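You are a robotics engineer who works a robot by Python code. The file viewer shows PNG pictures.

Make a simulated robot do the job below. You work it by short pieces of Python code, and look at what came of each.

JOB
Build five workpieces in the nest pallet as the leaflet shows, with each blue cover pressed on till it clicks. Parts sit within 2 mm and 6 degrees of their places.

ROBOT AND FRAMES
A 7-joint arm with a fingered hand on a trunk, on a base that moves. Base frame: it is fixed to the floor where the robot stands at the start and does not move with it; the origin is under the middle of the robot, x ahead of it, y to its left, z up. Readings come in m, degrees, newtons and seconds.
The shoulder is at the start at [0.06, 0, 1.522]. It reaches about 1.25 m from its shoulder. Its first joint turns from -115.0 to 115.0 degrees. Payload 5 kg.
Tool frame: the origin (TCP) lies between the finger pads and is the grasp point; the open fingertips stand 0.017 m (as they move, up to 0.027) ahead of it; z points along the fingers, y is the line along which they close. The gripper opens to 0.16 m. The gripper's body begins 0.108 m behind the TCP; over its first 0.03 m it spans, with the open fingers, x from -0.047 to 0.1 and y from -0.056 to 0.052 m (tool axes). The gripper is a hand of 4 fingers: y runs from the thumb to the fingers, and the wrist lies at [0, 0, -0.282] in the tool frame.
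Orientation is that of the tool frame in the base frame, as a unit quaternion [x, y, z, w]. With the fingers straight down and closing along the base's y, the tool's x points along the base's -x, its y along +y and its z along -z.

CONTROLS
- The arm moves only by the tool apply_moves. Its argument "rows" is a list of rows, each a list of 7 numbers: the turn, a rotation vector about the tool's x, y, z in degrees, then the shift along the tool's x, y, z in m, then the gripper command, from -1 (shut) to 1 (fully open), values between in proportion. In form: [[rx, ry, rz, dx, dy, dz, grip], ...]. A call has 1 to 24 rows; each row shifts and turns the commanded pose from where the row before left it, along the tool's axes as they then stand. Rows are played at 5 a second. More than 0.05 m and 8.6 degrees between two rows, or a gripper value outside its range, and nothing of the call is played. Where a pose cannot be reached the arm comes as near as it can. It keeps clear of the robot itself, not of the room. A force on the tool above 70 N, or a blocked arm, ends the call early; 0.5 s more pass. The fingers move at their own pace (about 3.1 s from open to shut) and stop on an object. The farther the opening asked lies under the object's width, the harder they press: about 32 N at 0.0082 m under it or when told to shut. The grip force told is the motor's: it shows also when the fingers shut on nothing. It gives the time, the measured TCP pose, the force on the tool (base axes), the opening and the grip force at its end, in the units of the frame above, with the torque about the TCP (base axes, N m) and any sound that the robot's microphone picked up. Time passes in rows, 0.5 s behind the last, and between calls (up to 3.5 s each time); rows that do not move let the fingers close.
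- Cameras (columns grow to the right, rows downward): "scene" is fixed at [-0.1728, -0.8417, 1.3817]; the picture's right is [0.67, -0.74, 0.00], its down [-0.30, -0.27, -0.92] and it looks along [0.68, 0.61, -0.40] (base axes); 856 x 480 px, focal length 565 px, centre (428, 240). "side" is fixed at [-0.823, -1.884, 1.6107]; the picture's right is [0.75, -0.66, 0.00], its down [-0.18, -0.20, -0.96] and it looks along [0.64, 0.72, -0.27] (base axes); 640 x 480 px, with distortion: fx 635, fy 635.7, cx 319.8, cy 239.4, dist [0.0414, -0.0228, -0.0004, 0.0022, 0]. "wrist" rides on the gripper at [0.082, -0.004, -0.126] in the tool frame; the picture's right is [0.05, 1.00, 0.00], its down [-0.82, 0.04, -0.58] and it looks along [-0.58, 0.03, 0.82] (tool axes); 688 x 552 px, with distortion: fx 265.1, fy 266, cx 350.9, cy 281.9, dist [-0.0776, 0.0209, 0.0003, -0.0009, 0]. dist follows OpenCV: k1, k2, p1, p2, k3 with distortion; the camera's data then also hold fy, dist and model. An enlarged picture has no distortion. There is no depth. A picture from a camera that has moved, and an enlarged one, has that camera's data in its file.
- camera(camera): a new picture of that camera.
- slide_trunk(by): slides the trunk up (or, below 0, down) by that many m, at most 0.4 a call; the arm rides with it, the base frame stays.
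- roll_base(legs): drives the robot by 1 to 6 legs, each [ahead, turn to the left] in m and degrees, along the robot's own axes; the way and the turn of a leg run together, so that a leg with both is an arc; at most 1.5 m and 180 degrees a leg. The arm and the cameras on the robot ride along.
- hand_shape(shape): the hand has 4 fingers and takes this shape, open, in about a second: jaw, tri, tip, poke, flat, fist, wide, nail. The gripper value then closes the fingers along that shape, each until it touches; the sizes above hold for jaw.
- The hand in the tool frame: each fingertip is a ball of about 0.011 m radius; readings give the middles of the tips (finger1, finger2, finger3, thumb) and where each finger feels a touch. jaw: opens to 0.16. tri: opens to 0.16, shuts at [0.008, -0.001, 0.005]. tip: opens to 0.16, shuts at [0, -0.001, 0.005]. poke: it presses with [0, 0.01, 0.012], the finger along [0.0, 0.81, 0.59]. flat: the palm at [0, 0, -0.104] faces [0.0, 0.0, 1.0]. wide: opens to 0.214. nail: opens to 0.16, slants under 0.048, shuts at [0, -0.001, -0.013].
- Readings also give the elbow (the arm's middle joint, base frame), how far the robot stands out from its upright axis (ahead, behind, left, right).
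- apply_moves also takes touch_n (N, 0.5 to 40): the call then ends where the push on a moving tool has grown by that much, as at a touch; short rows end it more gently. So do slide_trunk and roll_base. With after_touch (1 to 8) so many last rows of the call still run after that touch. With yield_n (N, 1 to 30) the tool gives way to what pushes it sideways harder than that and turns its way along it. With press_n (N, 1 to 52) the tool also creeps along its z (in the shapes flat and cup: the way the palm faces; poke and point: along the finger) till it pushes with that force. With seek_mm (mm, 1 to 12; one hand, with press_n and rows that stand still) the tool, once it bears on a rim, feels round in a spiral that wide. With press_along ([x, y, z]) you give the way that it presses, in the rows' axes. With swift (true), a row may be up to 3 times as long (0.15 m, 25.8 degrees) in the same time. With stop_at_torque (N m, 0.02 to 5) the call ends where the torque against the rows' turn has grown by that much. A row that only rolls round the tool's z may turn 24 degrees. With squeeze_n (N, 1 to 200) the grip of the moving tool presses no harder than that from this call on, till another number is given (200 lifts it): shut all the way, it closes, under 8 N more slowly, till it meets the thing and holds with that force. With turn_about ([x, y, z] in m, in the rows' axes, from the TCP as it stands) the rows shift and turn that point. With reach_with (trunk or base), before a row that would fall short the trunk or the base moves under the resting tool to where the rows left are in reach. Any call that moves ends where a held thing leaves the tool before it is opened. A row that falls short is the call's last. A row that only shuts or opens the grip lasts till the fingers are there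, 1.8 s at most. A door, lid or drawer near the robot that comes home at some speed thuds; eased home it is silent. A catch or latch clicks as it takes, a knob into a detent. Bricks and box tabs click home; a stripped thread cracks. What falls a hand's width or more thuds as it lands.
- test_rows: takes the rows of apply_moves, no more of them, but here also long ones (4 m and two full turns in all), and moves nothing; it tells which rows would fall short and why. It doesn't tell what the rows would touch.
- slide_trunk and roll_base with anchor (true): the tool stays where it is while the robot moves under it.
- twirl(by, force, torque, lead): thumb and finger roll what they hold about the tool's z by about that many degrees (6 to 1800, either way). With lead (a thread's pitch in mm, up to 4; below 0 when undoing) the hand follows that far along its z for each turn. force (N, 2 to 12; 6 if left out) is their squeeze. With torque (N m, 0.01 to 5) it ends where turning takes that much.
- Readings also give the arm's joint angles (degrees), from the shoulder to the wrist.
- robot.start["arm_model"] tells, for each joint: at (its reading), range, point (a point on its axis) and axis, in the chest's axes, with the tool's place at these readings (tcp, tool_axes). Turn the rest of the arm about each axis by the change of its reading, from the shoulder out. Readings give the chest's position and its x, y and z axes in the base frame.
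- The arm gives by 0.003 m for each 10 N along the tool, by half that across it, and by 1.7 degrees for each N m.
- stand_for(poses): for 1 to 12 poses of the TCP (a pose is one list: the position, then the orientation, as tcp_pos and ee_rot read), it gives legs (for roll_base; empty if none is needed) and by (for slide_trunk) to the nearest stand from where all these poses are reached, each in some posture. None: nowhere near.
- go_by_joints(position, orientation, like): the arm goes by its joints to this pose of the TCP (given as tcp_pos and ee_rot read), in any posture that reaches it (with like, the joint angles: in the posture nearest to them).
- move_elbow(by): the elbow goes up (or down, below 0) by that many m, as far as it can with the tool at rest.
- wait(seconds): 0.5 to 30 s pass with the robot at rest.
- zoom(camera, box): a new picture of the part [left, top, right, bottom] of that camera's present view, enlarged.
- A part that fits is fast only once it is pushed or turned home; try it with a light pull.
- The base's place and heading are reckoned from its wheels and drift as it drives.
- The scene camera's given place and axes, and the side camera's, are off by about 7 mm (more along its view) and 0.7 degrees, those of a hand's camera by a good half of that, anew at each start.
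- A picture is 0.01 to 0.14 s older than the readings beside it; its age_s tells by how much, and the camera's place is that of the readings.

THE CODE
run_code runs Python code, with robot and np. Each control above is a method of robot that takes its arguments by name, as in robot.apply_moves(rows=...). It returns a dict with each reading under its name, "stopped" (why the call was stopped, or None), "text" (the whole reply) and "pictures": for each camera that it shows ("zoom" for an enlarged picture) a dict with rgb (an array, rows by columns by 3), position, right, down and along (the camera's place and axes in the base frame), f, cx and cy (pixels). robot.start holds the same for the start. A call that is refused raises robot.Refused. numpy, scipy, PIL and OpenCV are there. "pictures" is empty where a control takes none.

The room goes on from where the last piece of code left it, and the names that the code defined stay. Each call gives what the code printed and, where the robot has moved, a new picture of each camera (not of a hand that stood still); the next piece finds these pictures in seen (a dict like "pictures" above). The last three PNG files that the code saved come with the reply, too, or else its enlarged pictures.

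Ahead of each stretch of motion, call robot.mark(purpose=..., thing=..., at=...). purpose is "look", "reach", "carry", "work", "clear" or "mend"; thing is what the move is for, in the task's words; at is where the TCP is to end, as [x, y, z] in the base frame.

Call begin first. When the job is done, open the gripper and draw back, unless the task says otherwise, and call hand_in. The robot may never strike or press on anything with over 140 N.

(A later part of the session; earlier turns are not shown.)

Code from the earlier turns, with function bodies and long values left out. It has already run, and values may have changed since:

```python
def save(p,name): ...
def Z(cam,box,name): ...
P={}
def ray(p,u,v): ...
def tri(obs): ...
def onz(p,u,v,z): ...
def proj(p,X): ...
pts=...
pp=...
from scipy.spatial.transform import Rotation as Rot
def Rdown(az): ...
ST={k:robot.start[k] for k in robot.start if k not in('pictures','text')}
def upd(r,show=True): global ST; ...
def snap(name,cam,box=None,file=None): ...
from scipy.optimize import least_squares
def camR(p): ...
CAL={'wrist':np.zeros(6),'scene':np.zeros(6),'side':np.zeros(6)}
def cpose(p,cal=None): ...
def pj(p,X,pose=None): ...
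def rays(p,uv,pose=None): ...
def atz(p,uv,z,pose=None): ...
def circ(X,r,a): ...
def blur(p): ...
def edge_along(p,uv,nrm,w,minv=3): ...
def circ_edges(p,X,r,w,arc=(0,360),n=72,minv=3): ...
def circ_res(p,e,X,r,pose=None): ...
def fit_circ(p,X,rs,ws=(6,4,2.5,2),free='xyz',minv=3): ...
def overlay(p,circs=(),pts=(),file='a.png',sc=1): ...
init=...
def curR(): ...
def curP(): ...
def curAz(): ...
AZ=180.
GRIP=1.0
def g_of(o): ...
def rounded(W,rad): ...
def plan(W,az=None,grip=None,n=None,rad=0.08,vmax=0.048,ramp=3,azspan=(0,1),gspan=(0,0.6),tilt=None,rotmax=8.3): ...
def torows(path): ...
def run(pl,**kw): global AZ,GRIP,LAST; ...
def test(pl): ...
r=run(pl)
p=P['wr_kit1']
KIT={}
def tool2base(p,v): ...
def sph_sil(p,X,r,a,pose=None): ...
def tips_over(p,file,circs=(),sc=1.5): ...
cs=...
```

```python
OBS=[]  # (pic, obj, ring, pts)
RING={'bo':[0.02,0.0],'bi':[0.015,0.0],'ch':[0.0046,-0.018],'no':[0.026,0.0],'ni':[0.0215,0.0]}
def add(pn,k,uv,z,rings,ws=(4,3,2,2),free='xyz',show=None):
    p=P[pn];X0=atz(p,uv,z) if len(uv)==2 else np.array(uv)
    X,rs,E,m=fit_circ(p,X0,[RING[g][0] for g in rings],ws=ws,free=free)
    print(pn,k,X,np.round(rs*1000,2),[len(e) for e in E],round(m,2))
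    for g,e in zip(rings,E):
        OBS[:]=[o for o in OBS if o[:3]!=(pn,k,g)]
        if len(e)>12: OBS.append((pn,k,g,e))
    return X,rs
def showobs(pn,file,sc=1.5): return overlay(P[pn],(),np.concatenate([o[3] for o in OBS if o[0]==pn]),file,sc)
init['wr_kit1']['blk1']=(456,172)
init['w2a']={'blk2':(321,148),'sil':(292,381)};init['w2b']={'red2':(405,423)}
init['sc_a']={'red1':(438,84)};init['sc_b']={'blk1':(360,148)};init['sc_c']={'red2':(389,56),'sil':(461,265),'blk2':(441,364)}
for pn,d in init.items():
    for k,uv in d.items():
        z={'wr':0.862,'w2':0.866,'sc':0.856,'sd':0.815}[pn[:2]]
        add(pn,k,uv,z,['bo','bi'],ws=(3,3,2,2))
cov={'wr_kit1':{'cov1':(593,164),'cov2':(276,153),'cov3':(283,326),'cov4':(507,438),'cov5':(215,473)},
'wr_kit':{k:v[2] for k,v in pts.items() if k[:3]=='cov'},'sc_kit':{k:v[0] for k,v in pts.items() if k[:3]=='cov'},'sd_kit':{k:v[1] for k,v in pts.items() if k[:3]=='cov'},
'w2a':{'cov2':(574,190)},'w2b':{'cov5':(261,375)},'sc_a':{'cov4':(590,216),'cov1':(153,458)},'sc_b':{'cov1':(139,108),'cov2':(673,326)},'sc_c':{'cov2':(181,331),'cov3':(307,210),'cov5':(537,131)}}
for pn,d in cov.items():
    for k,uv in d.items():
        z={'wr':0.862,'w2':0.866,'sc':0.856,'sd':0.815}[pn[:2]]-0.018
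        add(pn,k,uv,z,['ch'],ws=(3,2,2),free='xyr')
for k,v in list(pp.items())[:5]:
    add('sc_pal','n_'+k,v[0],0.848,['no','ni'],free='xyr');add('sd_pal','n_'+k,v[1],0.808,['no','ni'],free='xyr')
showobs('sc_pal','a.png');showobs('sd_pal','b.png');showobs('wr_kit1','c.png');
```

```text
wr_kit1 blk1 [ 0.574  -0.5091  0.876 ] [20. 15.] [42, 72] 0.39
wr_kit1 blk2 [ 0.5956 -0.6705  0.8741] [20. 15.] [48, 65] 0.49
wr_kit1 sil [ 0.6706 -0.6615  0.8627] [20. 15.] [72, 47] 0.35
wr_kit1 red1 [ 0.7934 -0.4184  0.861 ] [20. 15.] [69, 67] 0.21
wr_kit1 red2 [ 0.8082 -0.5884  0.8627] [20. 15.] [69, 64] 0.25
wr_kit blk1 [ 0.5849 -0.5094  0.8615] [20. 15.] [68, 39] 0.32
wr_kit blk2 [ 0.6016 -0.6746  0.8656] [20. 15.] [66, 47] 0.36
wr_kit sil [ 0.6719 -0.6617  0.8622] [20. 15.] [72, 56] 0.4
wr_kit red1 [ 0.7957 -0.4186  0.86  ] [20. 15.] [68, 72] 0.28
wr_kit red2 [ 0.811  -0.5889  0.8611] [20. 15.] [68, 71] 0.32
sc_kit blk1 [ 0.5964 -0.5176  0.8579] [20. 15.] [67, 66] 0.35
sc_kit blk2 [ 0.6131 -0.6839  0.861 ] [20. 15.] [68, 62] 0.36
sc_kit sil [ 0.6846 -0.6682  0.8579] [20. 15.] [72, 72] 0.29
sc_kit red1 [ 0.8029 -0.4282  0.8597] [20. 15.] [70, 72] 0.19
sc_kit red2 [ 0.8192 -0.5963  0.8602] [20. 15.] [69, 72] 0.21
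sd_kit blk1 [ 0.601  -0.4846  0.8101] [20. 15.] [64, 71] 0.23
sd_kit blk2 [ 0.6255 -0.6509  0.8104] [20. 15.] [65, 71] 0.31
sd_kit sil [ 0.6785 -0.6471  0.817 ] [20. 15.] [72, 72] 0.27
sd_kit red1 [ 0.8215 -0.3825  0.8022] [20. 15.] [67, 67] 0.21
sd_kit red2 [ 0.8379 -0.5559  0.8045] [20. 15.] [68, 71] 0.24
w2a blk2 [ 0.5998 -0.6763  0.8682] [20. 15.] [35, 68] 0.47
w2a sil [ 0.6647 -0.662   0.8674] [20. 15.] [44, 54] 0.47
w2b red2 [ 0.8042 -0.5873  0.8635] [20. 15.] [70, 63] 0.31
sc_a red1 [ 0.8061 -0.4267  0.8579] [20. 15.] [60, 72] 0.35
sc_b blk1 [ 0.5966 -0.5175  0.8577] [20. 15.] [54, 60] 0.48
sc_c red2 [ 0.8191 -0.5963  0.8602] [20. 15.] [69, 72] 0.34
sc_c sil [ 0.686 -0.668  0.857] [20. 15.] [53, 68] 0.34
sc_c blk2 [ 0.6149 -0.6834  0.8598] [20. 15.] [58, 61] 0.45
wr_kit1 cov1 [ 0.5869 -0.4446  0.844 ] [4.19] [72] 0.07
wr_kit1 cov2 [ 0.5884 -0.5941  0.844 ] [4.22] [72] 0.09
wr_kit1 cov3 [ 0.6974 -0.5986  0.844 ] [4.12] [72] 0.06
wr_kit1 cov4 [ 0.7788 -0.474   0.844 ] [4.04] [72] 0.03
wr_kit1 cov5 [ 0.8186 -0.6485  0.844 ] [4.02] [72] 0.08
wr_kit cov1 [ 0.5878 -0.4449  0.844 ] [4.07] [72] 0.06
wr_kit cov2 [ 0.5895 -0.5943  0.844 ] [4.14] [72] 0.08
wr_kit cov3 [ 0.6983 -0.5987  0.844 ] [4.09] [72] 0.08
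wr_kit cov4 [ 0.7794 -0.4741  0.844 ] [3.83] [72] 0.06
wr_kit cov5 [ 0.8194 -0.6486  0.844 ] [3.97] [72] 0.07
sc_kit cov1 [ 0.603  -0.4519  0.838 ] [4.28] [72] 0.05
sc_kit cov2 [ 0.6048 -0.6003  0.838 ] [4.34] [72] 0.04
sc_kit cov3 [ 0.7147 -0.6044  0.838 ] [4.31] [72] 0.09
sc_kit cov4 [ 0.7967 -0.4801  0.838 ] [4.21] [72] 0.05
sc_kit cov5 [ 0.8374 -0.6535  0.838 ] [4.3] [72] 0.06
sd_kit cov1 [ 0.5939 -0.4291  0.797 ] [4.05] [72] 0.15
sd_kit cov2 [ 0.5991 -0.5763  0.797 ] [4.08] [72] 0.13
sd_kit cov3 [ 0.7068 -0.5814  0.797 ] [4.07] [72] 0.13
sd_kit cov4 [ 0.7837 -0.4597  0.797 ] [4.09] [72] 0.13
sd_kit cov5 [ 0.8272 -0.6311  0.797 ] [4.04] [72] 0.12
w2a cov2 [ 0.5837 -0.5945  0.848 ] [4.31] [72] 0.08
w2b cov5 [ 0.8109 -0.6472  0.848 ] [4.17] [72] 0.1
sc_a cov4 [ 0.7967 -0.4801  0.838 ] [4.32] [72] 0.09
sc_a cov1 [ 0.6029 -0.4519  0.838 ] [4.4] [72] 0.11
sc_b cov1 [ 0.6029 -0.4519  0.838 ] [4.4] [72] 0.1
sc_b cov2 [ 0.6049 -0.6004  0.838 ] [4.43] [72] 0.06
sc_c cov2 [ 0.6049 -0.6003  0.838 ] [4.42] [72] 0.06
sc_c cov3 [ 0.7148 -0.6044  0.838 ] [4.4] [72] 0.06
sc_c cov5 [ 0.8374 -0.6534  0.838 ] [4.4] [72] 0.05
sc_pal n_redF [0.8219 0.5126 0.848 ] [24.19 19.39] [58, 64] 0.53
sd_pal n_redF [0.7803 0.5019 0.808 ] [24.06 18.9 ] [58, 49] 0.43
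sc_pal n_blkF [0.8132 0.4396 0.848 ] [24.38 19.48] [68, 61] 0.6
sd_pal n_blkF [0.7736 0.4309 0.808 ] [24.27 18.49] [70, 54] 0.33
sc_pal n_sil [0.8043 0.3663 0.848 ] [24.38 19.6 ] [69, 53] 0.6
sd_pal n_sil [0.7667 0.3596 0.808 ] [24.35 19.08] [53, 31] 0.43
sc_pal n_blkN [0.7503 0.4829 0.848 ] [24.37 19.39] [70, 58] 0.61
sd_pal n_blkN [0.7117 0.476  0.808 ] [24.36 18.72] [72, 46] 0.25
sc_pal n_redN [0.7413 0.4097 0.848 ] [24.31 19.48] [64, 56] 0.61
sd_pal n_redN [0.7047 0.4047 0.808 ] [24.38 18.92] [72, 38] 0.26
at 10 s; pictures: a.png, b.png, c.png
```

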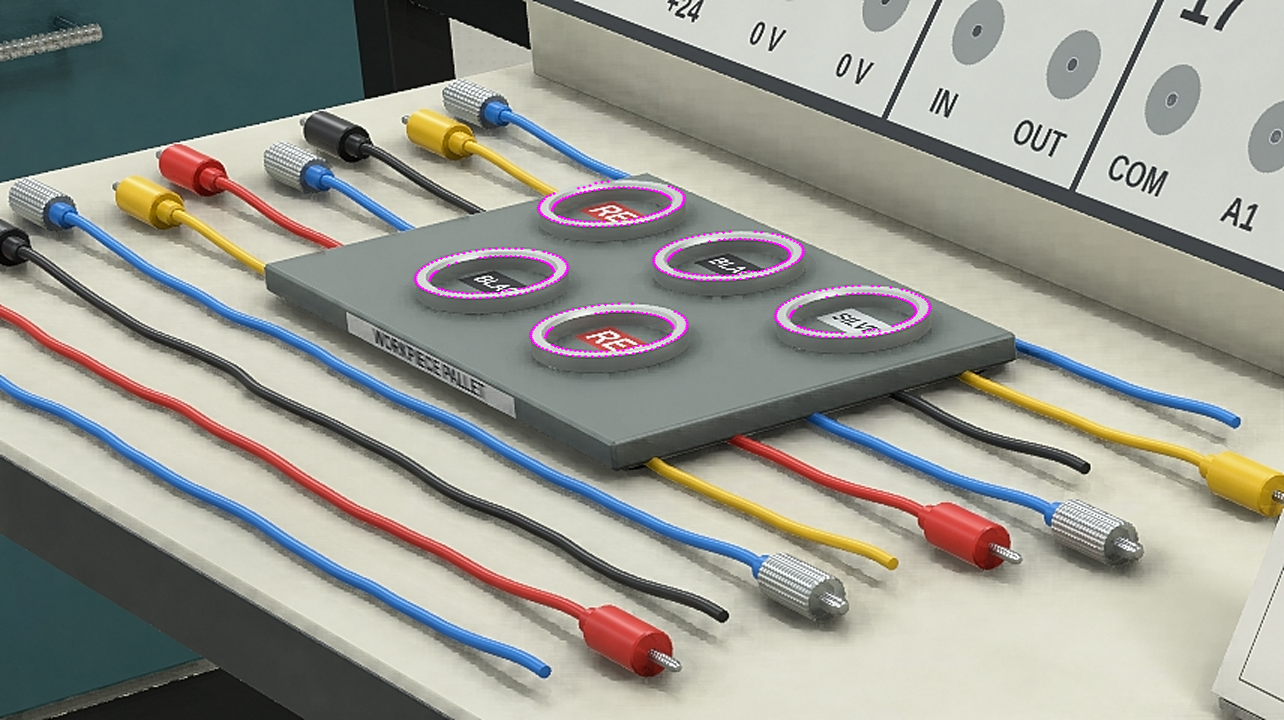

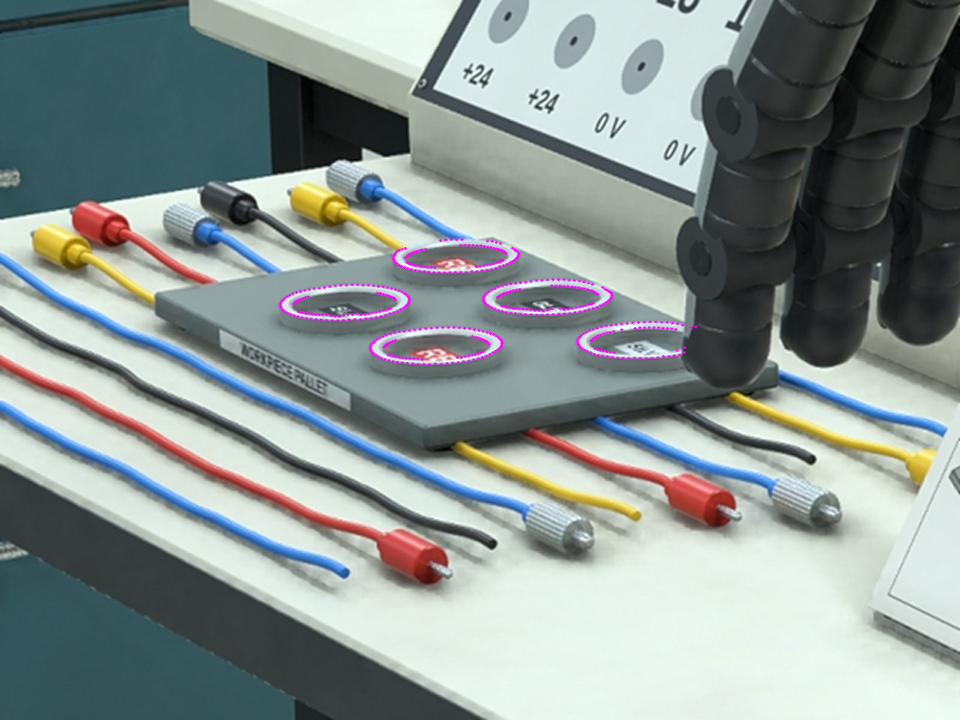

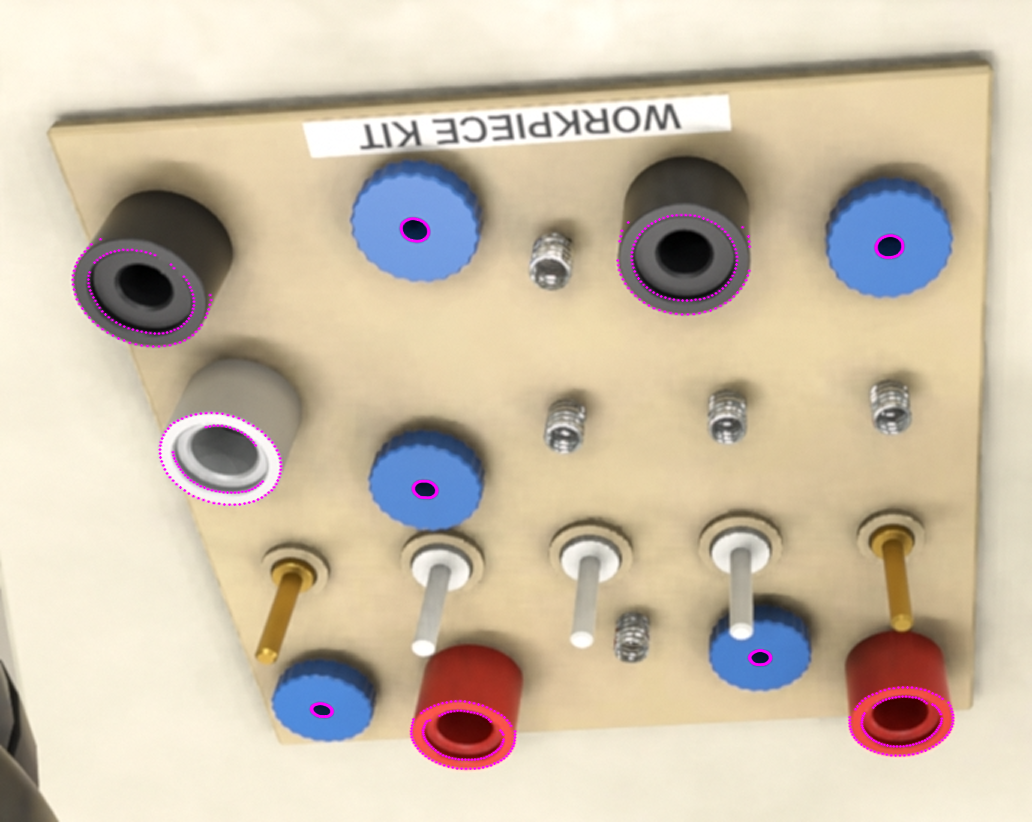

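```python
snap('w2t','wrist',[225,215,345,315],'a.png')
snap('w2f','wrist',[380,220,500,320],'b.png')
snap('s2t','scene',[665,270,785,345],'c.png')
```

```text
at 10 s; pictures: a.png, b.png, c.png
```

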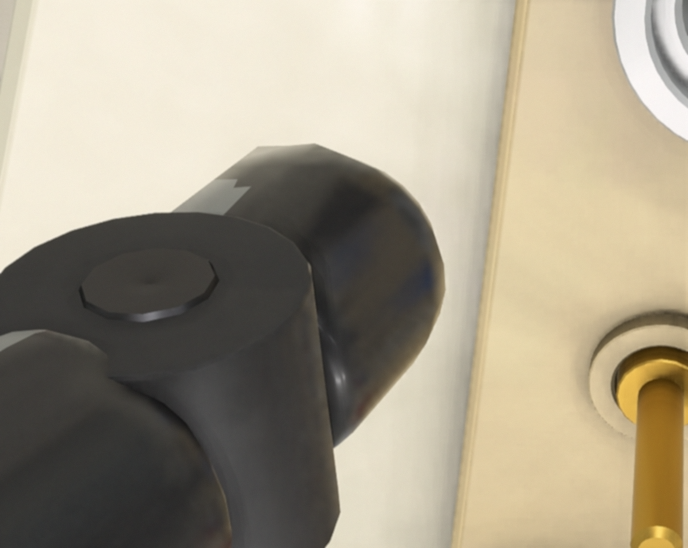

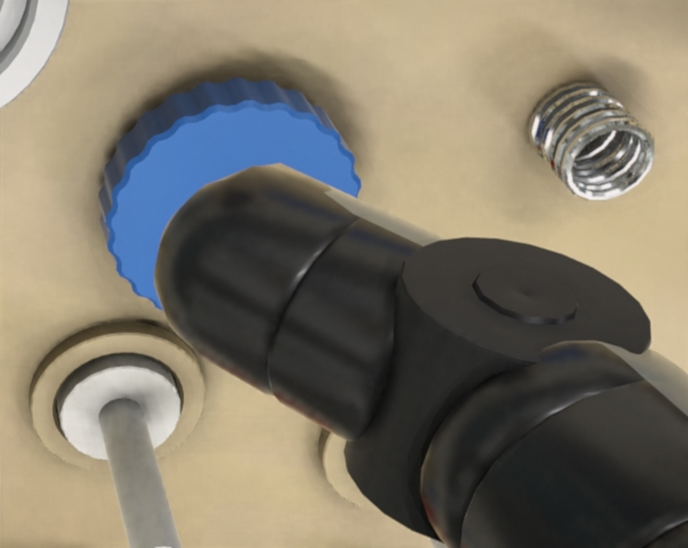

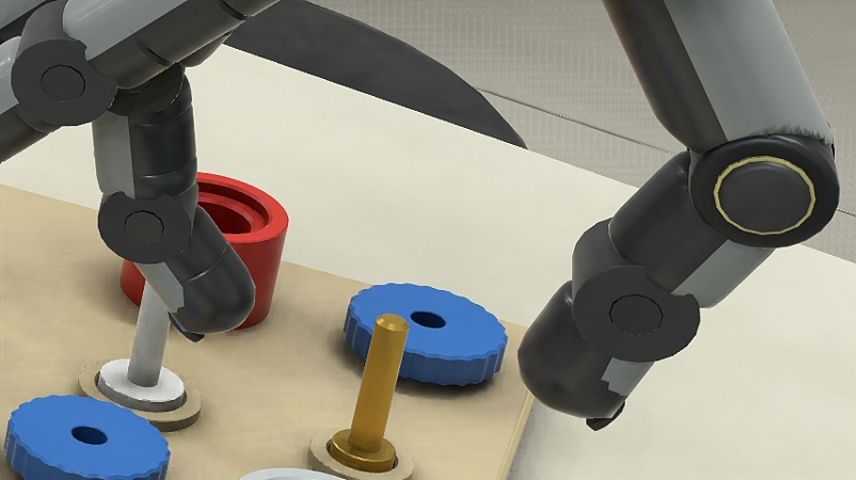

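```python
def snap_edges(p,pts,w=5):
    pts=np.array(pts,float);t=np.gradient(pts,axis=0);n=np.c_[t[:,1],-t[:,0]];n/=np.linalg.norm(n,axis=1)[:,None]
    e,ok=edge_along(p,pts,n,w);return e[ok]
SPH=[('w2t',3,snap_edges(P['w2t'],[(350,157),(385,175),(410,198),(430,230),(443,265),(444,295),(436,325)])),
('w2f',1,snap_edges(P['w2f'],[(245,169),(215,181),(190,197),(170,221),(158,250),(156,280),(163,308),(178,333)])),
('s2t',1,snap_edges(P['s2t'],[(247,268),(255,288),(252,308),(241,324),(222,332)])),
('s2t',3,snap_edges(P['s2t'],[(528,326),(519,348),(520,372),(532,393),(552,407),(575,415)]))]
def centre_obs(pn,k):
    oo=[o for o in OBS if o[0]==pn and o[1]==k];p=P[pn]
    z={'wr':0.862,'w2':0.866,'sc':0.858,'sd':0.812}[pn[:2]]-(0.018 if k[:3]=='cov' else 0.008 if k[:2]=='n_' else 0)
    pose=(np.array(p['position']),camR(p))
    X=np.atleast_2d(atz(p,oo[0][3],z,pose)).mean(0)
    f=lambda v:np.concatenate([circ_res(p,o[3],np.r_[v[:2],z],v[2+i],pose) for i,o in enumerate(oo)])
    s=least_squares(f,np.r_[X[:2],[RING[o[2]][0] for o in oo]],loss='cauchy',f_scale=0.5,x_scale=1e-3)
    return pj(p,np.r_[s.x[:2],z],pose)
PT=[] # (pic,obj,uv,sigma)
for pn,k in sorted(set(o[:2] for o in OBS)):
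    PT.append((pn,k,centre_obs(pn,k),0.3 if k[:3] in('cov','red') else 1.0 if k[:2]!='n_' else 0.5))
def zgroup(k): return 'cov' if k[:3]=='cov' else 'nest' if k[:2]=='n_' else 'body' if k[:3] in('red','blk','sil') else k.split('_')[0] if '_' in k else 'spr' if k[:2]=='sp' else 'rod'
ZG={'cov':0.845,'nest':0.848,'body':0.862,'rod':0.877,'spr':0.848}
OBJ={k:v[:2].copy() for k,v in KIT.items()}
for k,v in list(pp.items())[:5]: OBJ['n_'+k]=atz(P['sc_pal'],v[0],0.848)[:2]
EXTRA=[]
def BA(verbose=True):
    global POFF,BSH,TIPR
    ks=sorted(set(o[1] for o in PT));gs=sorted(set(map(zgroup,ks)))
    pk=lambda p:tuple(np.round(p['tcp'],4))
    poses=sorted(set(pk(P[o[0]]) for o in PT if P[o[0]]['cam']=='wrist'))
    def un(v):
        cal={'wrist':v[0:6],'scene':v[6:12],'side':v[12:18]};bs=v[18:21];tr=v[21:23];i=23
        zg=dict(zip(gs,v[i:i+len(gs)]));i+=len(gs)
        ob=dict(zip(ks,v[i:i+2*len(ks)].reshape(-1,2)));i+=2*len(ks)
        po=dict(zip(poses,v[i:].reshape(-1,6)));return cal,bs,tr,zg,ob,po
    def f(v,rep=False):
        cal,bs,tr,zg,ob,po=un(v);res=[];cache={}
        def pose(pn):
            if pn not in cache:
                p=P[pn];o,R=cpose(p,cal)
                if p['cam']=='wrist':
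                    d=po[pk(p)];Q=Rot.from_rotvec(d[3:]).as_matrix();o=p['tcp']+Q@(o-p['tcp'])+d[:3];R=Q@R
                    if p['base'][0]<0.05:
                        Q=Rot.from_rotvec([0,0,bs[2]]).as_matrix();o=Q@o+np.r_[bs[:2],0];R=Q@R
                cache[pn]=(o,R)
            return cache[pn]
        for pn,k,uv,sg in PT:
            e=(pj(P[pn],np.r_[ob[k],zg[zgroup(k)]],pose(pn))-uv);res.append(e/sg)
            if rep and np.abs(e/sg).max()>2.5: print('  res',pn,k,np.round(e,1))
        for pn,i,e in SPH:
            p=P[pn];X=tool2base(p,p['tips'][i]);o,d=rays(p,e,cpose(p,cal))
            q=np.linalg.norm(np.cross(d,X-o),axis=1)-tr[int(i==3)];res.append(q/0.0008)
            if rep: print('  tip',pn,i,np.round(q*1000,1))
        for fn in EXTRA: res.append(np.atleast_1d(fn(cal,zg,ob)))
        res+=[cal['wrist']/np.repeat([0.004,0.007],3),cal['scene']/np.repeat([0.008,0.012],3),cal['side']/np.repeat([0.008,0.012],3),bs/[0.003,0.003,0.003],(tr-[0.0105,0.012])/0.001]
        res+=[d/np.repeat([0.0003,0.001],3) for d in po.values()]
        if 'nest' in zg and 'body' in zg: res.append([(zg['nest']-zg['body']+0.014)/0.005])
        return np.concatenate(res)
    v0=np.r_[CAL['wrist'],CAL['scene'],CAL['side'],0,0,0,0.0105,0.012,[ZG[g] for g in gs],np.ravel([OBJ[k] for k in ks]),np.zeros(6*len(poses))]
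    s=least_squares(f,v0,x_scale=1e-3,loss='soft_l1',max_nfev=30)
    cal,BSH,TIPR,zg,ob,POFF=un(s.x);CAL.update(cal);ZG.update(zg);OBJ.update(ob)
    sd=np.sqrt(np.diag(np.linalg.inv(s.jac.T@s.jac)))
    if verbose:
        f(s.x,True)
        for i,c in enumerate(CAL): print(c,np.round(CAL[c][:3]*1000,1),np.round(np.degrees(CAL[c][3:]),2),'sd',np.round(sd[6*i:6*i+3]*1000,1),np.round(np.degrees(sd[6*i+3:6*i+6]),2))
        print('base',BSH,'tipr',TIPR,{k:round(v,4) for k,v in zg.items()},'cost',s.cost,len(s.fun))
        for k,d in POFF.items(): print(np.array(k),np.round(d[:3]*1000,2),np.round(np.degrees(d[3:]),2))
        print({k:np.round(v,4).tolist() for k,v in ob.items()})
BA()
```

```text
res wr_kit1 cov5 [ 0.8 -0.1]
  tip w2t 3 [-0.5 -0.7 -0.5 -0.   0.7  1.2  1.5]
  tip w2f 1 [-0.3 -0.6 -0.3 -0.1  0.   0.2  0.1  0.4]
  tip s2t 1 [ 1.   0.8  0.4 -0.  -1.1]
  tip s2t 3 [ 2.6  1.3 -0.1 -1.1 -1.5 -1. ]
wrist [-5.1 -0.3 10.2] [-0.08  0.06  0.14] sd [0.8 0.6 2.1] [0.12 0.13 0.16]
scene [-5.6 -1.   2.3] [-0.1  -0.05  0.33] sd [2.4 1.8 3.1] [0.09 0.14 0.1 ]
side [-2.9 -4.   3.4] [0.82 0.45 0.22] sd [5.7 2.9 6.5] [0.07 0.16 0.09]
base [ 0.0013 -0.0001  0.0009] tipr [0.0106 0.0109] {'body': np.float64(0.858), 'cov': np.float64(0.8407), 'nest': np.float64(0.8482)} cost 54.65224826536165 202
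[ 0.289  -0.5035  1.1118] [ 0.03 -0.02 -0.29] [ 0.05 -0.01  0.01]
[ 0.4196 -0.5032  1.1129] [ 1.07 -0.02 -0.31] [ 0.04 -0.02  0.05]
[ 0.6793 -0.6659  0.9149] [1.47 0.14 0.99] [ 0.  -0.  -0.1]
{'blk1': [0.588, -0.5133], 'blk2': [0.6083, -0.678], 'cov1': [0.5913, -0.4495], 'cov2': [0.5924, -0.5968], 'cov3': [0.7, -0.6012], 'cov4': [0.7811, -0.4784], 'cov5': [0.8195, -0.6502], 'n_blkF': [0.8081, 0.4419], 'n_blkN': [0.7459, 0.4867], 'n_redF': [0.8172, 0.5154], 'n_redN': [0.7368, 0.413], 'n_sil': [0.799, 0.3687], 'red1': [0.7952, -0.4238], 'red2': [0.8111, -0.5915], 'sil': [0.6741, -0.6637]}
at 10 s; pictures: none, as the robot has not moved
```

```python
r=robot.camera(camera='wrist');print(r.keys(),r['text'])
def mount(p):
    R=Rot.from_quat(p['rot']);return R.inv().apply(np.array(p['position'])-p['tcp']),R.inv().as_matrix()@camR(p)
for n in ['wr_kit','wr_kit1','w2a','w2t']:
    t,M=mount(P[n]);print(n,t,M.T.ravel())
r=robot.test_rows(rows=[[0,0,0,0,0,0,GRIP]]);print(r['text'],r.keys())
```

```text
dict_keys(['stopped', 'text', 'taken', 'pictures']) taken
wr_kit [ 0.0816 -0.0024 -0.126 ] [ 0.052   0.9986 -0.0009 -0.8157  0.0419 -0.577  -0.5761  0.0307  0.8168]
wr_kit1 [ 0.0801 -0.0025 -0.1254] [ 0.0522  0.9986 -0.0013 -0.815   0.0418 -0.5779 -0.5771  0.0312  0.8161]
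w2a [ 0.0815 -0.0032 -0.1262] [ 0.0524  0.9986  0.0033 -0.8147  0.0447 -0.5781 -0.5775  0.0276  0.816 ]
w2t [ 0.0815 -0.0032 -0.1262] [ 0.0524  0.9986  0.0033 -0.8147  0.0447 -0.5781 -0.5775  0.0276  0.816 ]
every row is in reach
fingertips at the last pose, as now bent (base frame): [[0.619, -0.556, 0.928], [0.67, -0.63, 0.909], [0.677, -0.54, 0.928], [0.691, -0.708, 0.911]] dict_keys(['stopped', 'text', 'every row is in reach', 'fingertips at the last pose, as now bent (base frame)', 'pictures'])
at 10 s; pictures: scene, wrist, side
```

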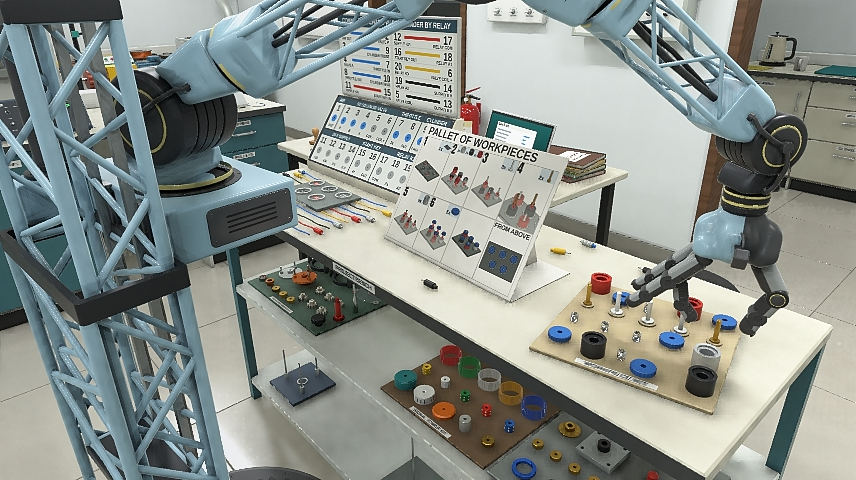

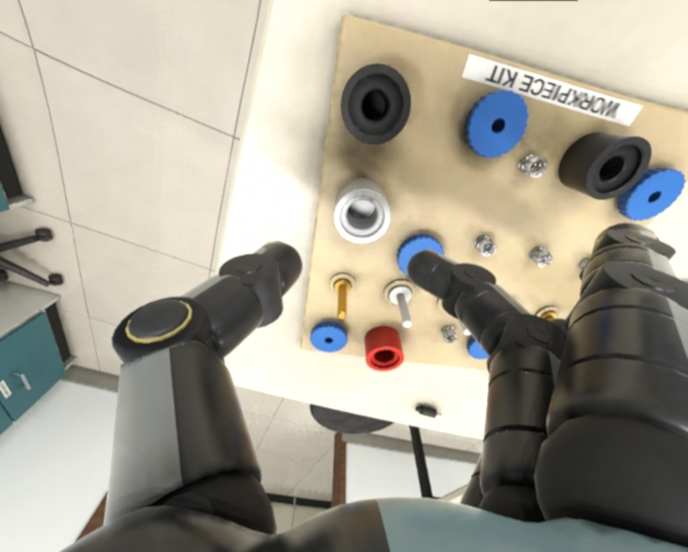

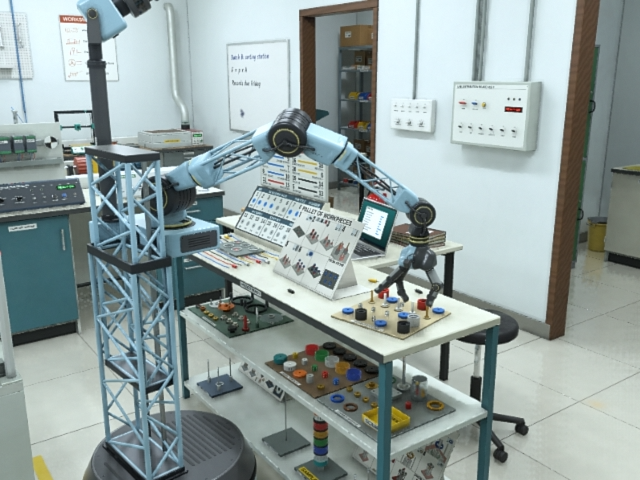

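```python
MT=np.array([0.0818,-0.0038,-0.126])
MR=np.array([[0.0522,0.9986,0.0],[-0.8153,0.0426,-0.5775],[-0.5767,0.0301,0.8164]]).T
U_,_,V_=np.linalg.svd(MR);MR=U_@V_
def tool_from(p):
    R=Rot.from_matrix(camR(p)@MR.T);return np.array(p['position'])-R.apply(MT),R
def sync():
    p=robot.camera(camera='wrist')['pictures']['wrist'];t,R=tool_from(p)
    ST['raw']=(ST['tcp_pos'],ST['ee_rot']);ST['tcp_pos']=t;ST['ee_rot']=R.as_quat();return p
for grp in [('wr_kit',[n for n in P if P[n]['base'][0]<0.05]),('wr_kit1',[n for n in P if abs(P[n]['tcp'][0]-0.4196)<1e-3]),('w2a',[n for n in P if abs(P[n]['tcp'][0]-0.6793)<1e-3])]:
    t,R=tool_from(P[grp[0]]);print(t,np.degrees((Rdown(195 if grp[0]=='w2a' else 180).inv()*R).as_rotvec()))
    for n in grp[1]: P[n]['tcp']=t;P[n]['rot']=R.as_quat()
sync()
BA()
SPH_all=SPH;SPH=[];BA()
```

```text
[ 0.2891 -0.502   1.1117] [-0.0488  0.0403  0.0128]
[ 0.4214 -0.5017  1.1123] [-0.0769 -0.0267  0.0005]
[ 0.6796 -0.6656  0.9152] [-0.1712  0.0154  0.0549]
  tip w2t 3 [-0.1 -0.4 -0.5 -0.4 -0.   0.3  0.3]
  tip w2f 1 [ 0.4 -0.  -0.  -0.1 -0.2 -0.2 -0.5 -0.3]
  tip s2t 1 [-0.3  0.1  0.4  0.7  0.3]
  tip s2t 3 [ 0.7  0.2 -0.2 -0.3 -0.1  0.4]
wrist [-4.9 -0.3  9.4] [0.09 0.1  0.23] sd [0.6 0.4 1.2] [0.08 0.08 0.13]
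scene [-5.3 -3.6 -2. ] [-0.23 -0.19  0.51] sd [1.9 1.1 1.6] [0.07 0.11 0.06]
side [-2.7 -2.1  2.1] [0.84 0.38 0.21] sd [4.6 2.2 3.2] [0.06 0.12 0.06]
base [-0.0002 -0.      0.0009] tipr [0.0106 0.0116] {'body': np.float64(0.8576), 'cov': np.float64(0.8404), 'nest': np.float64(0.8416)} cost 11.420840336134033 202
[ 0.2891 -0.502   1.1117] [-0.   -0.    0.12] [ 0.01 -0.04  0.01]
[ 0.4214 -0.5017  1.1123] [ 0.04 -0.05 -0.02] [-0.01  0.02  0.05]
[ 0.6796 -0.6656  0.9152] [-0.02  0.14 -0.04] [ 0.    0.01 -0.06]
{'blk1': [0.5857, -0.5129], 'blk2': [0.6058, -0.678], 'cov1': [0.5889, -0.4489], 'cov2': [0.5898, -0.5966], 'cov3': [0.6971, -0.6011], 'cov4': [0.7779, -0.4783], 'cov5': [0.8161, -0.6503], 'n_blkF': [0.8178, 0.4617], 'n_blkN': [0.7555, 0.5077], 'n_redF': [0.827, 0.5363], 'n_redN': [0.7459, 0.4328], 'n_sil': [0.8082, 0.387], 'red1': [0.7923, -0.4235], 'red2': [0.8079, -0.5915], 'sil': [0.6714, -0.6637]}
wrist [-3.8  1.5  7.7] [0.12 0.08 0.21] sd [3.1 3.4 4.8] [0.09 0.11 0.14]
scene [-5.6 -6.3 -2. ] [-0.25 -0.21  0.51] sd [4.  4.8 4.2] [0.07 0.13 0.07]
side [-2.5 -4.6  3.3] [0.84 0.37 0.21] sd [6.6 5.2 6.5] [0.06 0.14 0.06]
base [-0.0002 -0.      0.0008] tipr [0.0105 0.012 ] {'body': np.float64(0.86), 'cov': np.float64(0.8428), 'nest': np.float64(0.844)} cost 8.793807915505964 176
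[ 0.2891 -0.502   1.1117] [-0.   -0.    0.12] [ 0.01 -0.04  0.01]
[ 0.4214 -0.5017  1.1123] [ 0.   -0.07 -0.04] [-0.01  0.03  0.04]
[ 0.6796 -0.6656  0.9152] [ 0.    0.06 -0.09] [-0.    0.01 -0.06]
{'blk1': [0.5858, -0.512], 'blk2': [0.6058, -0.6771], 'cov1': [0.5889, -0.448], 'cov2': [0.5899, -0.5957], 'cov3': [0.6971, -0.6002], 'cov4': [0.7778, -0.4774], 'cov5': [0.816, -0.6493], 'n_blkF': [0.8169, 0.4615], 'n_blkN': [0.7547, 0.5075], 'n_redF': [0.8261, 0.5361], 'n_redN': [0.7452, 0.4328], 'n_sil': [0.8074, 0.3869], 'red1': [0.7921, -0.4227], 'red2': [0.8078, -0.5906], 'sil': [0.6715, -0.6627]}
at 10 s; pictures: none, as the robot has not moved
```

```python
SPH=SPH_all;BA(False)
def tri2(obs):
    A=np.zeros((3,3));b=np.zeros(3);L=[]
    for pn,uv in obs:
        o,d=rays(P[pn] if isinstance(pn,str) else pn,uv);d=d[0];M=np.eye(3)-np.outer(d,d);A+=M;b+=M@o;L.append((o,M))
    X=np.linalg.solve(A,b);return X,np.round([1000*np.linalg.norm(M@(X-o)) for o,M in L],1)
def zat(pn,xy,uv,r=0):
    o,d=rays(P[pn] if isinstance(pn,str) else pn,uv);d=d[0];h=np.linalg.norm(d[:2]);s=(np.array(xy)-o[:2])@d[:2]/h-r
    return o[2]+d[2]*s/h
print('blk bottom',zat('sc_b',OBJ['blk1'],(348,283),0.02),'red1',zat('sc_a',OBJ['red1'],(430,203),0.02),'blk2',zat('sc_c',OBJ['blk2'],(424,467),0.02))
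print('cover flange bottom',zat('sc_b',OBJ['cov2'],(668,405),0.02),'top front',zat('sc_b',OBJ['cov2'],(670,375),0.0195))
print('board corners',tri2([('sc_kit',(632,447)),('wr_kit1',(33,88))]),tri2([('sc_kit',(114,262)),('wr_kit1',(660,47))]))
rod={'br1':[('sc_a',(358,132)),('wr_kit1',(601,416))],'w1':[('sc_a',(561,188)),('wr_kit1',(494,422))],'w2':[('sc_a',(776,247)),('wr_kit1',(388,427))],'w3':[('sc_c',(358,89)),('wr_kit1',(282,433)),('w2b',(464,334))],'br2':[('sc_c',(512,131)),('wr_kit1',(178,438)),('w2b',(295,312))]}
for k,o in rod.items(): print(k,*tri2(o))
spr={'sp1':[('sc_a',(256,333)),('wr_kit1',(594,280))],'sp2':[('sc_b',(429,52)),('wr_kit1',(485,285)),('w2a',(667,464))],'sp3':[('sc_b',(635,116)),('wr_kit1',(376,292)),('w2f',(607,158))],'sp4':[('sc_b',(536,230)),('wr_kit1',(367,182)),('w2a',(657,272))],'sp5':[('sc_a',(755,273)),('wr_kit1',(421,433)),('w2b',(576,370))]}
for k,o in spr.items(): print(k,*tri2(o))
print('leaflet TR',tri2([('l3',(791,173)),('l5',(505,142))]),'TL',tri2([('l3',(145,15)),('l5',(232,61))]))
print('leaflet BR',tri2([('l4',(619,467)),('l5',(358,468))]),'BL',tri2([('l4',(113,212)),('l5',(110,345))]))
print('TR wrist',tri2([('l3',(791,173)),('l5',(505,142))]), atz(P['l4'],(619,470),0.822),atz(P['l4'],(113,214),0.822),atz(P['sc_a'],(224,57),0.824))
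```

```text
blk bottom 0.8296316939528923 red1 0.8291348814453123 blk2 0.8291438681862321
cover flange bottom 0.831384013090203 top front 0.8396901784493908
board corners (array([ 0.5688, -0.7093,  0.825 ]), array([0.4, 0.4])) (array([ 0.5353, -0.4222,  0.8232]), array([0.7, 0.7]))
br1 [ 0.7206 -0.4333  0.8747] [0.3 0.3]
w1 [ 0.7278 -0.4886  0.8745] [0.3 0.3]
w2 [ 0.7343 -0.5439  0.8745] [0. 0.]
w3 [ 0.742  -0.5996  0.8737] [0.4 0.2 0.3]
br2 [ 0.7488 -0.6549  0.8737] [0.3 0.2 0.3]
sp1 [ 0.6554 -0.4413  0.8437] [0.3 0.3]
sp2 [ 0.6626 -0.4966  0.8422] [0.7 0.3 0.9]
sp3 [ 0.6698 -0.5521  0.8422] [0.3 0.2 0.5]
sp4 [ 0.6019 -0.5553  0.8428] [0.4 0.5 0.9]
sp5 [ 0.7739 -0.5278  0.8419] [1.2 0.3 1. ]
leaflet TR (array([ 0.7866, -0.3316,  1.0869]), array([0.4, 0.4])) TL (array([0.8275, 0.0703, 1.0903]), array([0.1, 0.1]))
leaflet BR (array([ 0.6337, -0.3157,  0.8301]), array([0.3, 0.3])) BL (array([0.693 , 0.0976, 0.8273]), array([1.7, 1.7]))
TR wrist (array([ 0.7866, -0.3316,  1.0869]), array([0.4, 0.4])) [ 0.6425 -0.3099  0.822 ] [0.6962 0.1031 0.822 ] [ 0.8267 -0.3383  0.824 ]
at 10 s; pictures: none, as the robot has not moved
```

```python
def intool(X): return curR().inv().apply(X-curP())
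for n,o in {'fDIP':[('s2t',(143,228)),('w2f',(526,290))],'tIP':[('s2t',(636,315)),('w2t',(149,283))]}.items():
    X,e=tri2(o);print(n,intool(X),e)
def onplane(pn,uv,x):
    o,d=rays(P[pn],uv);o=intool(o);d=curR().inv().apply(d[0]);return o+d*(x-o[0])/d[0]
print('tMCP',onplane('s2t',(765,197),0.016),'tbase',onplane('s2h',(632,228),0))
print('f1 DIP',onplane('s2h',(350,303),0.041),'f1 PIP',onplane('s2h',(403,270),0.041),'f1 base',onplane('s2h',(490,215),0.03))
print('f nail',onplane('s2t',(195,342),0),'t nail',onplane('s2t',(597,430),0),'f2 PIP',onplane('s2t',(140,85),0))
print('cam',onplane('s2h',(578,213),0.1))
```

```text
fDIP [ 0.0104  0.0549 -0.0128] [0.1 0.1]
tIP [ 0.0123 -0.0505 -0.0182] [0.1 0.1]
tMCP [ 0.016  -0.0682 -0.0562] tbase [ 0.     -0.0405 -0.1003]
f1 DIP [ 0.041   0.1061 -0.0321] f1 PIP [ 0.041   0.0789 -0.0628] f1 base [ 0.03    0.0371 -0.1054]
f nail [0.     0.0382 0.0213] t nail [ 0.     -0.0504  0.0208] f2 PIP [ 0.      0.0618 -0.0457]
cam [ 0.1    -0.0031 -0.146 ]
at 10 s; pictures: none, as the robot has not moved
```

```python
BZ=0.8293
for k,o in rod.items(): OBJ[k]=tri2(o)[0][:2]
for k,o in spr.items(): OBJ[k]=tri2(o)[0][:2]
WORLD={}
for k in KIT:
    g=zgroup(k);WORLD[k]=(OBJ[k].copy(),{'body':0.02,'cov':0.02,'rod':0.004,'spr':0.007}[g],{'body':0.8576,'cov':0.8405,'rod':0.8745,'spr':0.845}[g])
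def hand_pts(o):
    h=o/2
    ch=[([(0,0.037,-0.105),(0,0.045+0.55*h,-0.046),(0,h+0.025,-0.013),(0,h+0.0095,0.006)],0.012),
        ([(0,h+0.0095,0.006),(0,h+0.009,0.018)],0.004),([(0,-h-0.013,0.005),(0,-h-0.02,0.018)],0.004),
        ([(0,-0.04,-0.10),(0,-0.06-0.3*h,-0.056),(0,-h-0.022,-0.018)],0.016),([(0,-h-0.021,-0.018),(0,-h-0.013,0.005)],0.013),
        ([(0.03,0.037,-0.105),(0.03,0.079,-0.063),(0.03,0.106,-0.032),(0.03,0.123,-0.0124)],0.013),
        ([(-0.03,0.037,-0.105),(-0.03,0.079,-0.063),(-0.03,0.106,-0.032),(-0.03,0.123,-0.0124)],0.013),
        ([(0,-0.02,-0.14),(0,0.015,-0.14)],0.052),([(0.05,-0.004,-0.14),(0.092,-0.004,-0.138)],0.024),([(0,0,-0.17),(0,0,-0.30)],0.05)]
    out=[]
    for c,r in ch:
        c=np.array(c,float)
        for a,b in zip(c[:-1],c[1:]):
            for t in np.linspace(0,1,6): out.append(np.r_[a+(b-a)*t,r])
    return np.array(out)
def quad(a,b,c,d,n=30):
    a,b,c,d=map(np.array,(a,b,c,d));s=np.linspace(0,1,n)
    return np.array([(a*(1-u)+b*u)*(1-v)+(d*(1-u)+c*u)*v for u in s for v in s])
from scipy.spatial import cKDTree
LEAF=np.r_[quad((0.638,-0.312,0.825),(0.693,0.10,0.825),(0.8275,0.075,1.09),(0.787,-0.333,1.09),50),quad((0.65,-0.315,0.825),(0.83,-0.338,0.825),(0.83,-0.338,0.83),(0.787,-0.333,1.09))]
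PANEL=np.r_[quad((0.92,0.24,0.82),(0.975,0.79,0.82),(0.975,0.79,0.87),(0.92,0.24,0.87)),quad((0.92,0.24,0.87),(0.975,0.79,0.87),(1.06,0.78,1.06),(1.005,0.23,1.06))]
TREE={'leaflet':cKDTree(LEAF),'panel':cKDTree(PANEL)}
def clear(p,R,o,skip=()):
    H=hand_pts(o);X=p+R.apply(H[:,:3]);r=H[:,3];res={}
    for k,(xy,rr,zt) in WORLD.items():
        if k in skip: continue
        dr=np.linalg.norm(X[:,:2]-xy,axis=1)-rr;dz=X[:,2]-zt
        res[k]=(np.where((dr<0)&(dz<0),np.maximum(dr,dz),np.hypot(np.clip(dr,0,None),np.clip(dz,0,None)))-r).min()
    for k,t in TREE.items(): res[k]=(t.query(X)[0]-r).min()
    k=min(res,key=res.get);return round(res[k]*1000,1),k
def scan(xy,z,o,skip,azs=range(-30,226,15)):
    print(skip[0],' '.join('%d:%d%s'%(a,*min(clear(np.r_[xy,z+dz],Rdown(a),o,skip) for dz in(0,0.015,0.03,0.06))) for a in azs))
def pathclear(pl,skip=()):
    out=[];pp_=curP()
    for p,R,g in pl[0]:
        out+= [clear((p+pp_)/2,R,0.08*(g+1),skip),clear(p,R,0.08*(g+1),skip)];pp_=p
    return min(out)
for k in ['sil','red1','red2','blk1','blk2']: scan(OBJ[k],0.856,0.056,[k])
def tcp_for(xy,z,az,off=(0,-0.0015)): return np.r_[xy,z]-Rdown(az).apply([off[0],off[1],0])
_run=run
def run(pl,**kw):
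    global AZ,GRIP,LAST
    path,az=pl;rows=torows(path)
    big=max(np.linalg.norm(r[3:6]) for r in rows)>0.05 or max(np.linalg.norm(r[:3]) for r in rows)>8.6
    if big: kw['swift']=True
    r=robot.apply_moves(rows=rows,**kw);AZ=az;GRIP=rows[-1][6];report(r,path[-1],'%d rows%s'%(len(rows),' swift' if big else ''));return r
def report(r,goal=None,pre=''):
    global LAST
    upd(r,False);sync();LAST=r
    s='' if goal is None else 'err mm %s rot %s'%(np.round((curP()-goal[0])*1000,1),np.round(np.degrees((goal[1].inv()*curR()).as_rotvec()),2))
    print(pre,'stop:',r['stopped'],'t',r['time'],'tcp',curP(),s,'F',r['wrist_force'],'T',r['wrist_torque'],'open',r['opening'],r['grip_force'],'q',r['joint angles'])
    extra=[l for l in r['text'].split('\n') if l.split(':')[0] not in ('time','tcp_pos','ee_rot','wrist_force','wrist_torque','opening','grip_force','shape','fingertips','joint angles','elbow','trunk travel left (down, up)','robot x, y, heading','stands out','chest position','chest axes')]
    if extra: print('   ',extra)
t=tcp_for(OBJ['sil'],0.856,195)
pl=plan([np.r_[t[:2],0.89],t],az=195,vmax=0.02,rad=0.02);print(pathclear(pl,['sil']))
robot.mark(purpose='reach',thing='silver body',at=t.tolist())
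r=run(pl,touch_n=6) if False else run(pl)
snap('w3a','wrist',[230,130,490,340],'a.png');snap('w3b','wrist',[250,0,688,340],'b.png');snap('s3','scene',[645,310,775,400],'c.png');
```

```text
sil -30:-2cov3 -15:-3cov3 0:4cov3 15:12cov3 30:22cov3 45:23blk2 60:12blk2 75:1blk2 90:-6blk2 105:-8blk2 120:-4blk2 135:-5w2 150:2cov3 165:-8w2 180:6cov3 195:10sp4 210:15cov2 225:10sp4
red1 -30:-2cov4 -15:-7w2 0:-2cov4 15:2cov4 30:10cov4 45:19cov4 60:7leaflet 75:-14leaflet 90:-22leaflet 105:-17leaflet 120:-5leaflet 135:1cov4 150:-12leaflet 165:-10leaflet 180:-11leaflet 195:-11leaflet 210:-12leaflet 225:-11leaflet
red2 -30:8cov5 -15:0cov5 0:-2cov5 15:-2cov5 30:0cov5 45:7cov5 60:14w2 75:7w3 90:-3w3 105:-2w3 120:8w3 135:13br2 150:6cov5 165:0cov5 180:-6cov5 195:-6cov5 210:-3w1 225:-1w1
blk1 -30:4cov1 -15:-4cov1 0:-6cov1 15:-6sp4 30:-6sp4 45:1sp4 60:10sp4 75:14w1 90:2w1 105:9w1 120:6w1 135:13br1 150:5cov1 165:0cov1 180:-2sp4 195:-7sp4 210:-6sp4 225:0sp4
blk2 -30:16sil -15:18cov2 0:12cov2 15:11cov2 30:15cov2 45:22cov2 60:13sil 75:2sil 90:-6sil 105:-8sil 120:-4sil 135:6sil 150:14cov3 165:10sp4 180:12blk1 195:10sp4 210:15blk1 225:23sil
(np.float64(10.5), 'sp4')
6 rows stop: None t 12.1 tcp [ 0.6712 -0.6634  0.8535] err mm [ 0.1 -1.1 -2.5] rot [-0.11 -0.02  0.17] F [-0.7, 0.0, -0.6] T [0.0, -0.01, 0.01] open 0.06 0.1 q [67.5, 63.6, 23.7, 73.1, -28.3, 49.1, -141.8]
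    ["joints allow a turn about the tool's z of: [360.0, -40.0]"]
at 12 s; pictures: scene, wrist, side, a.png, b.png, c.png
```

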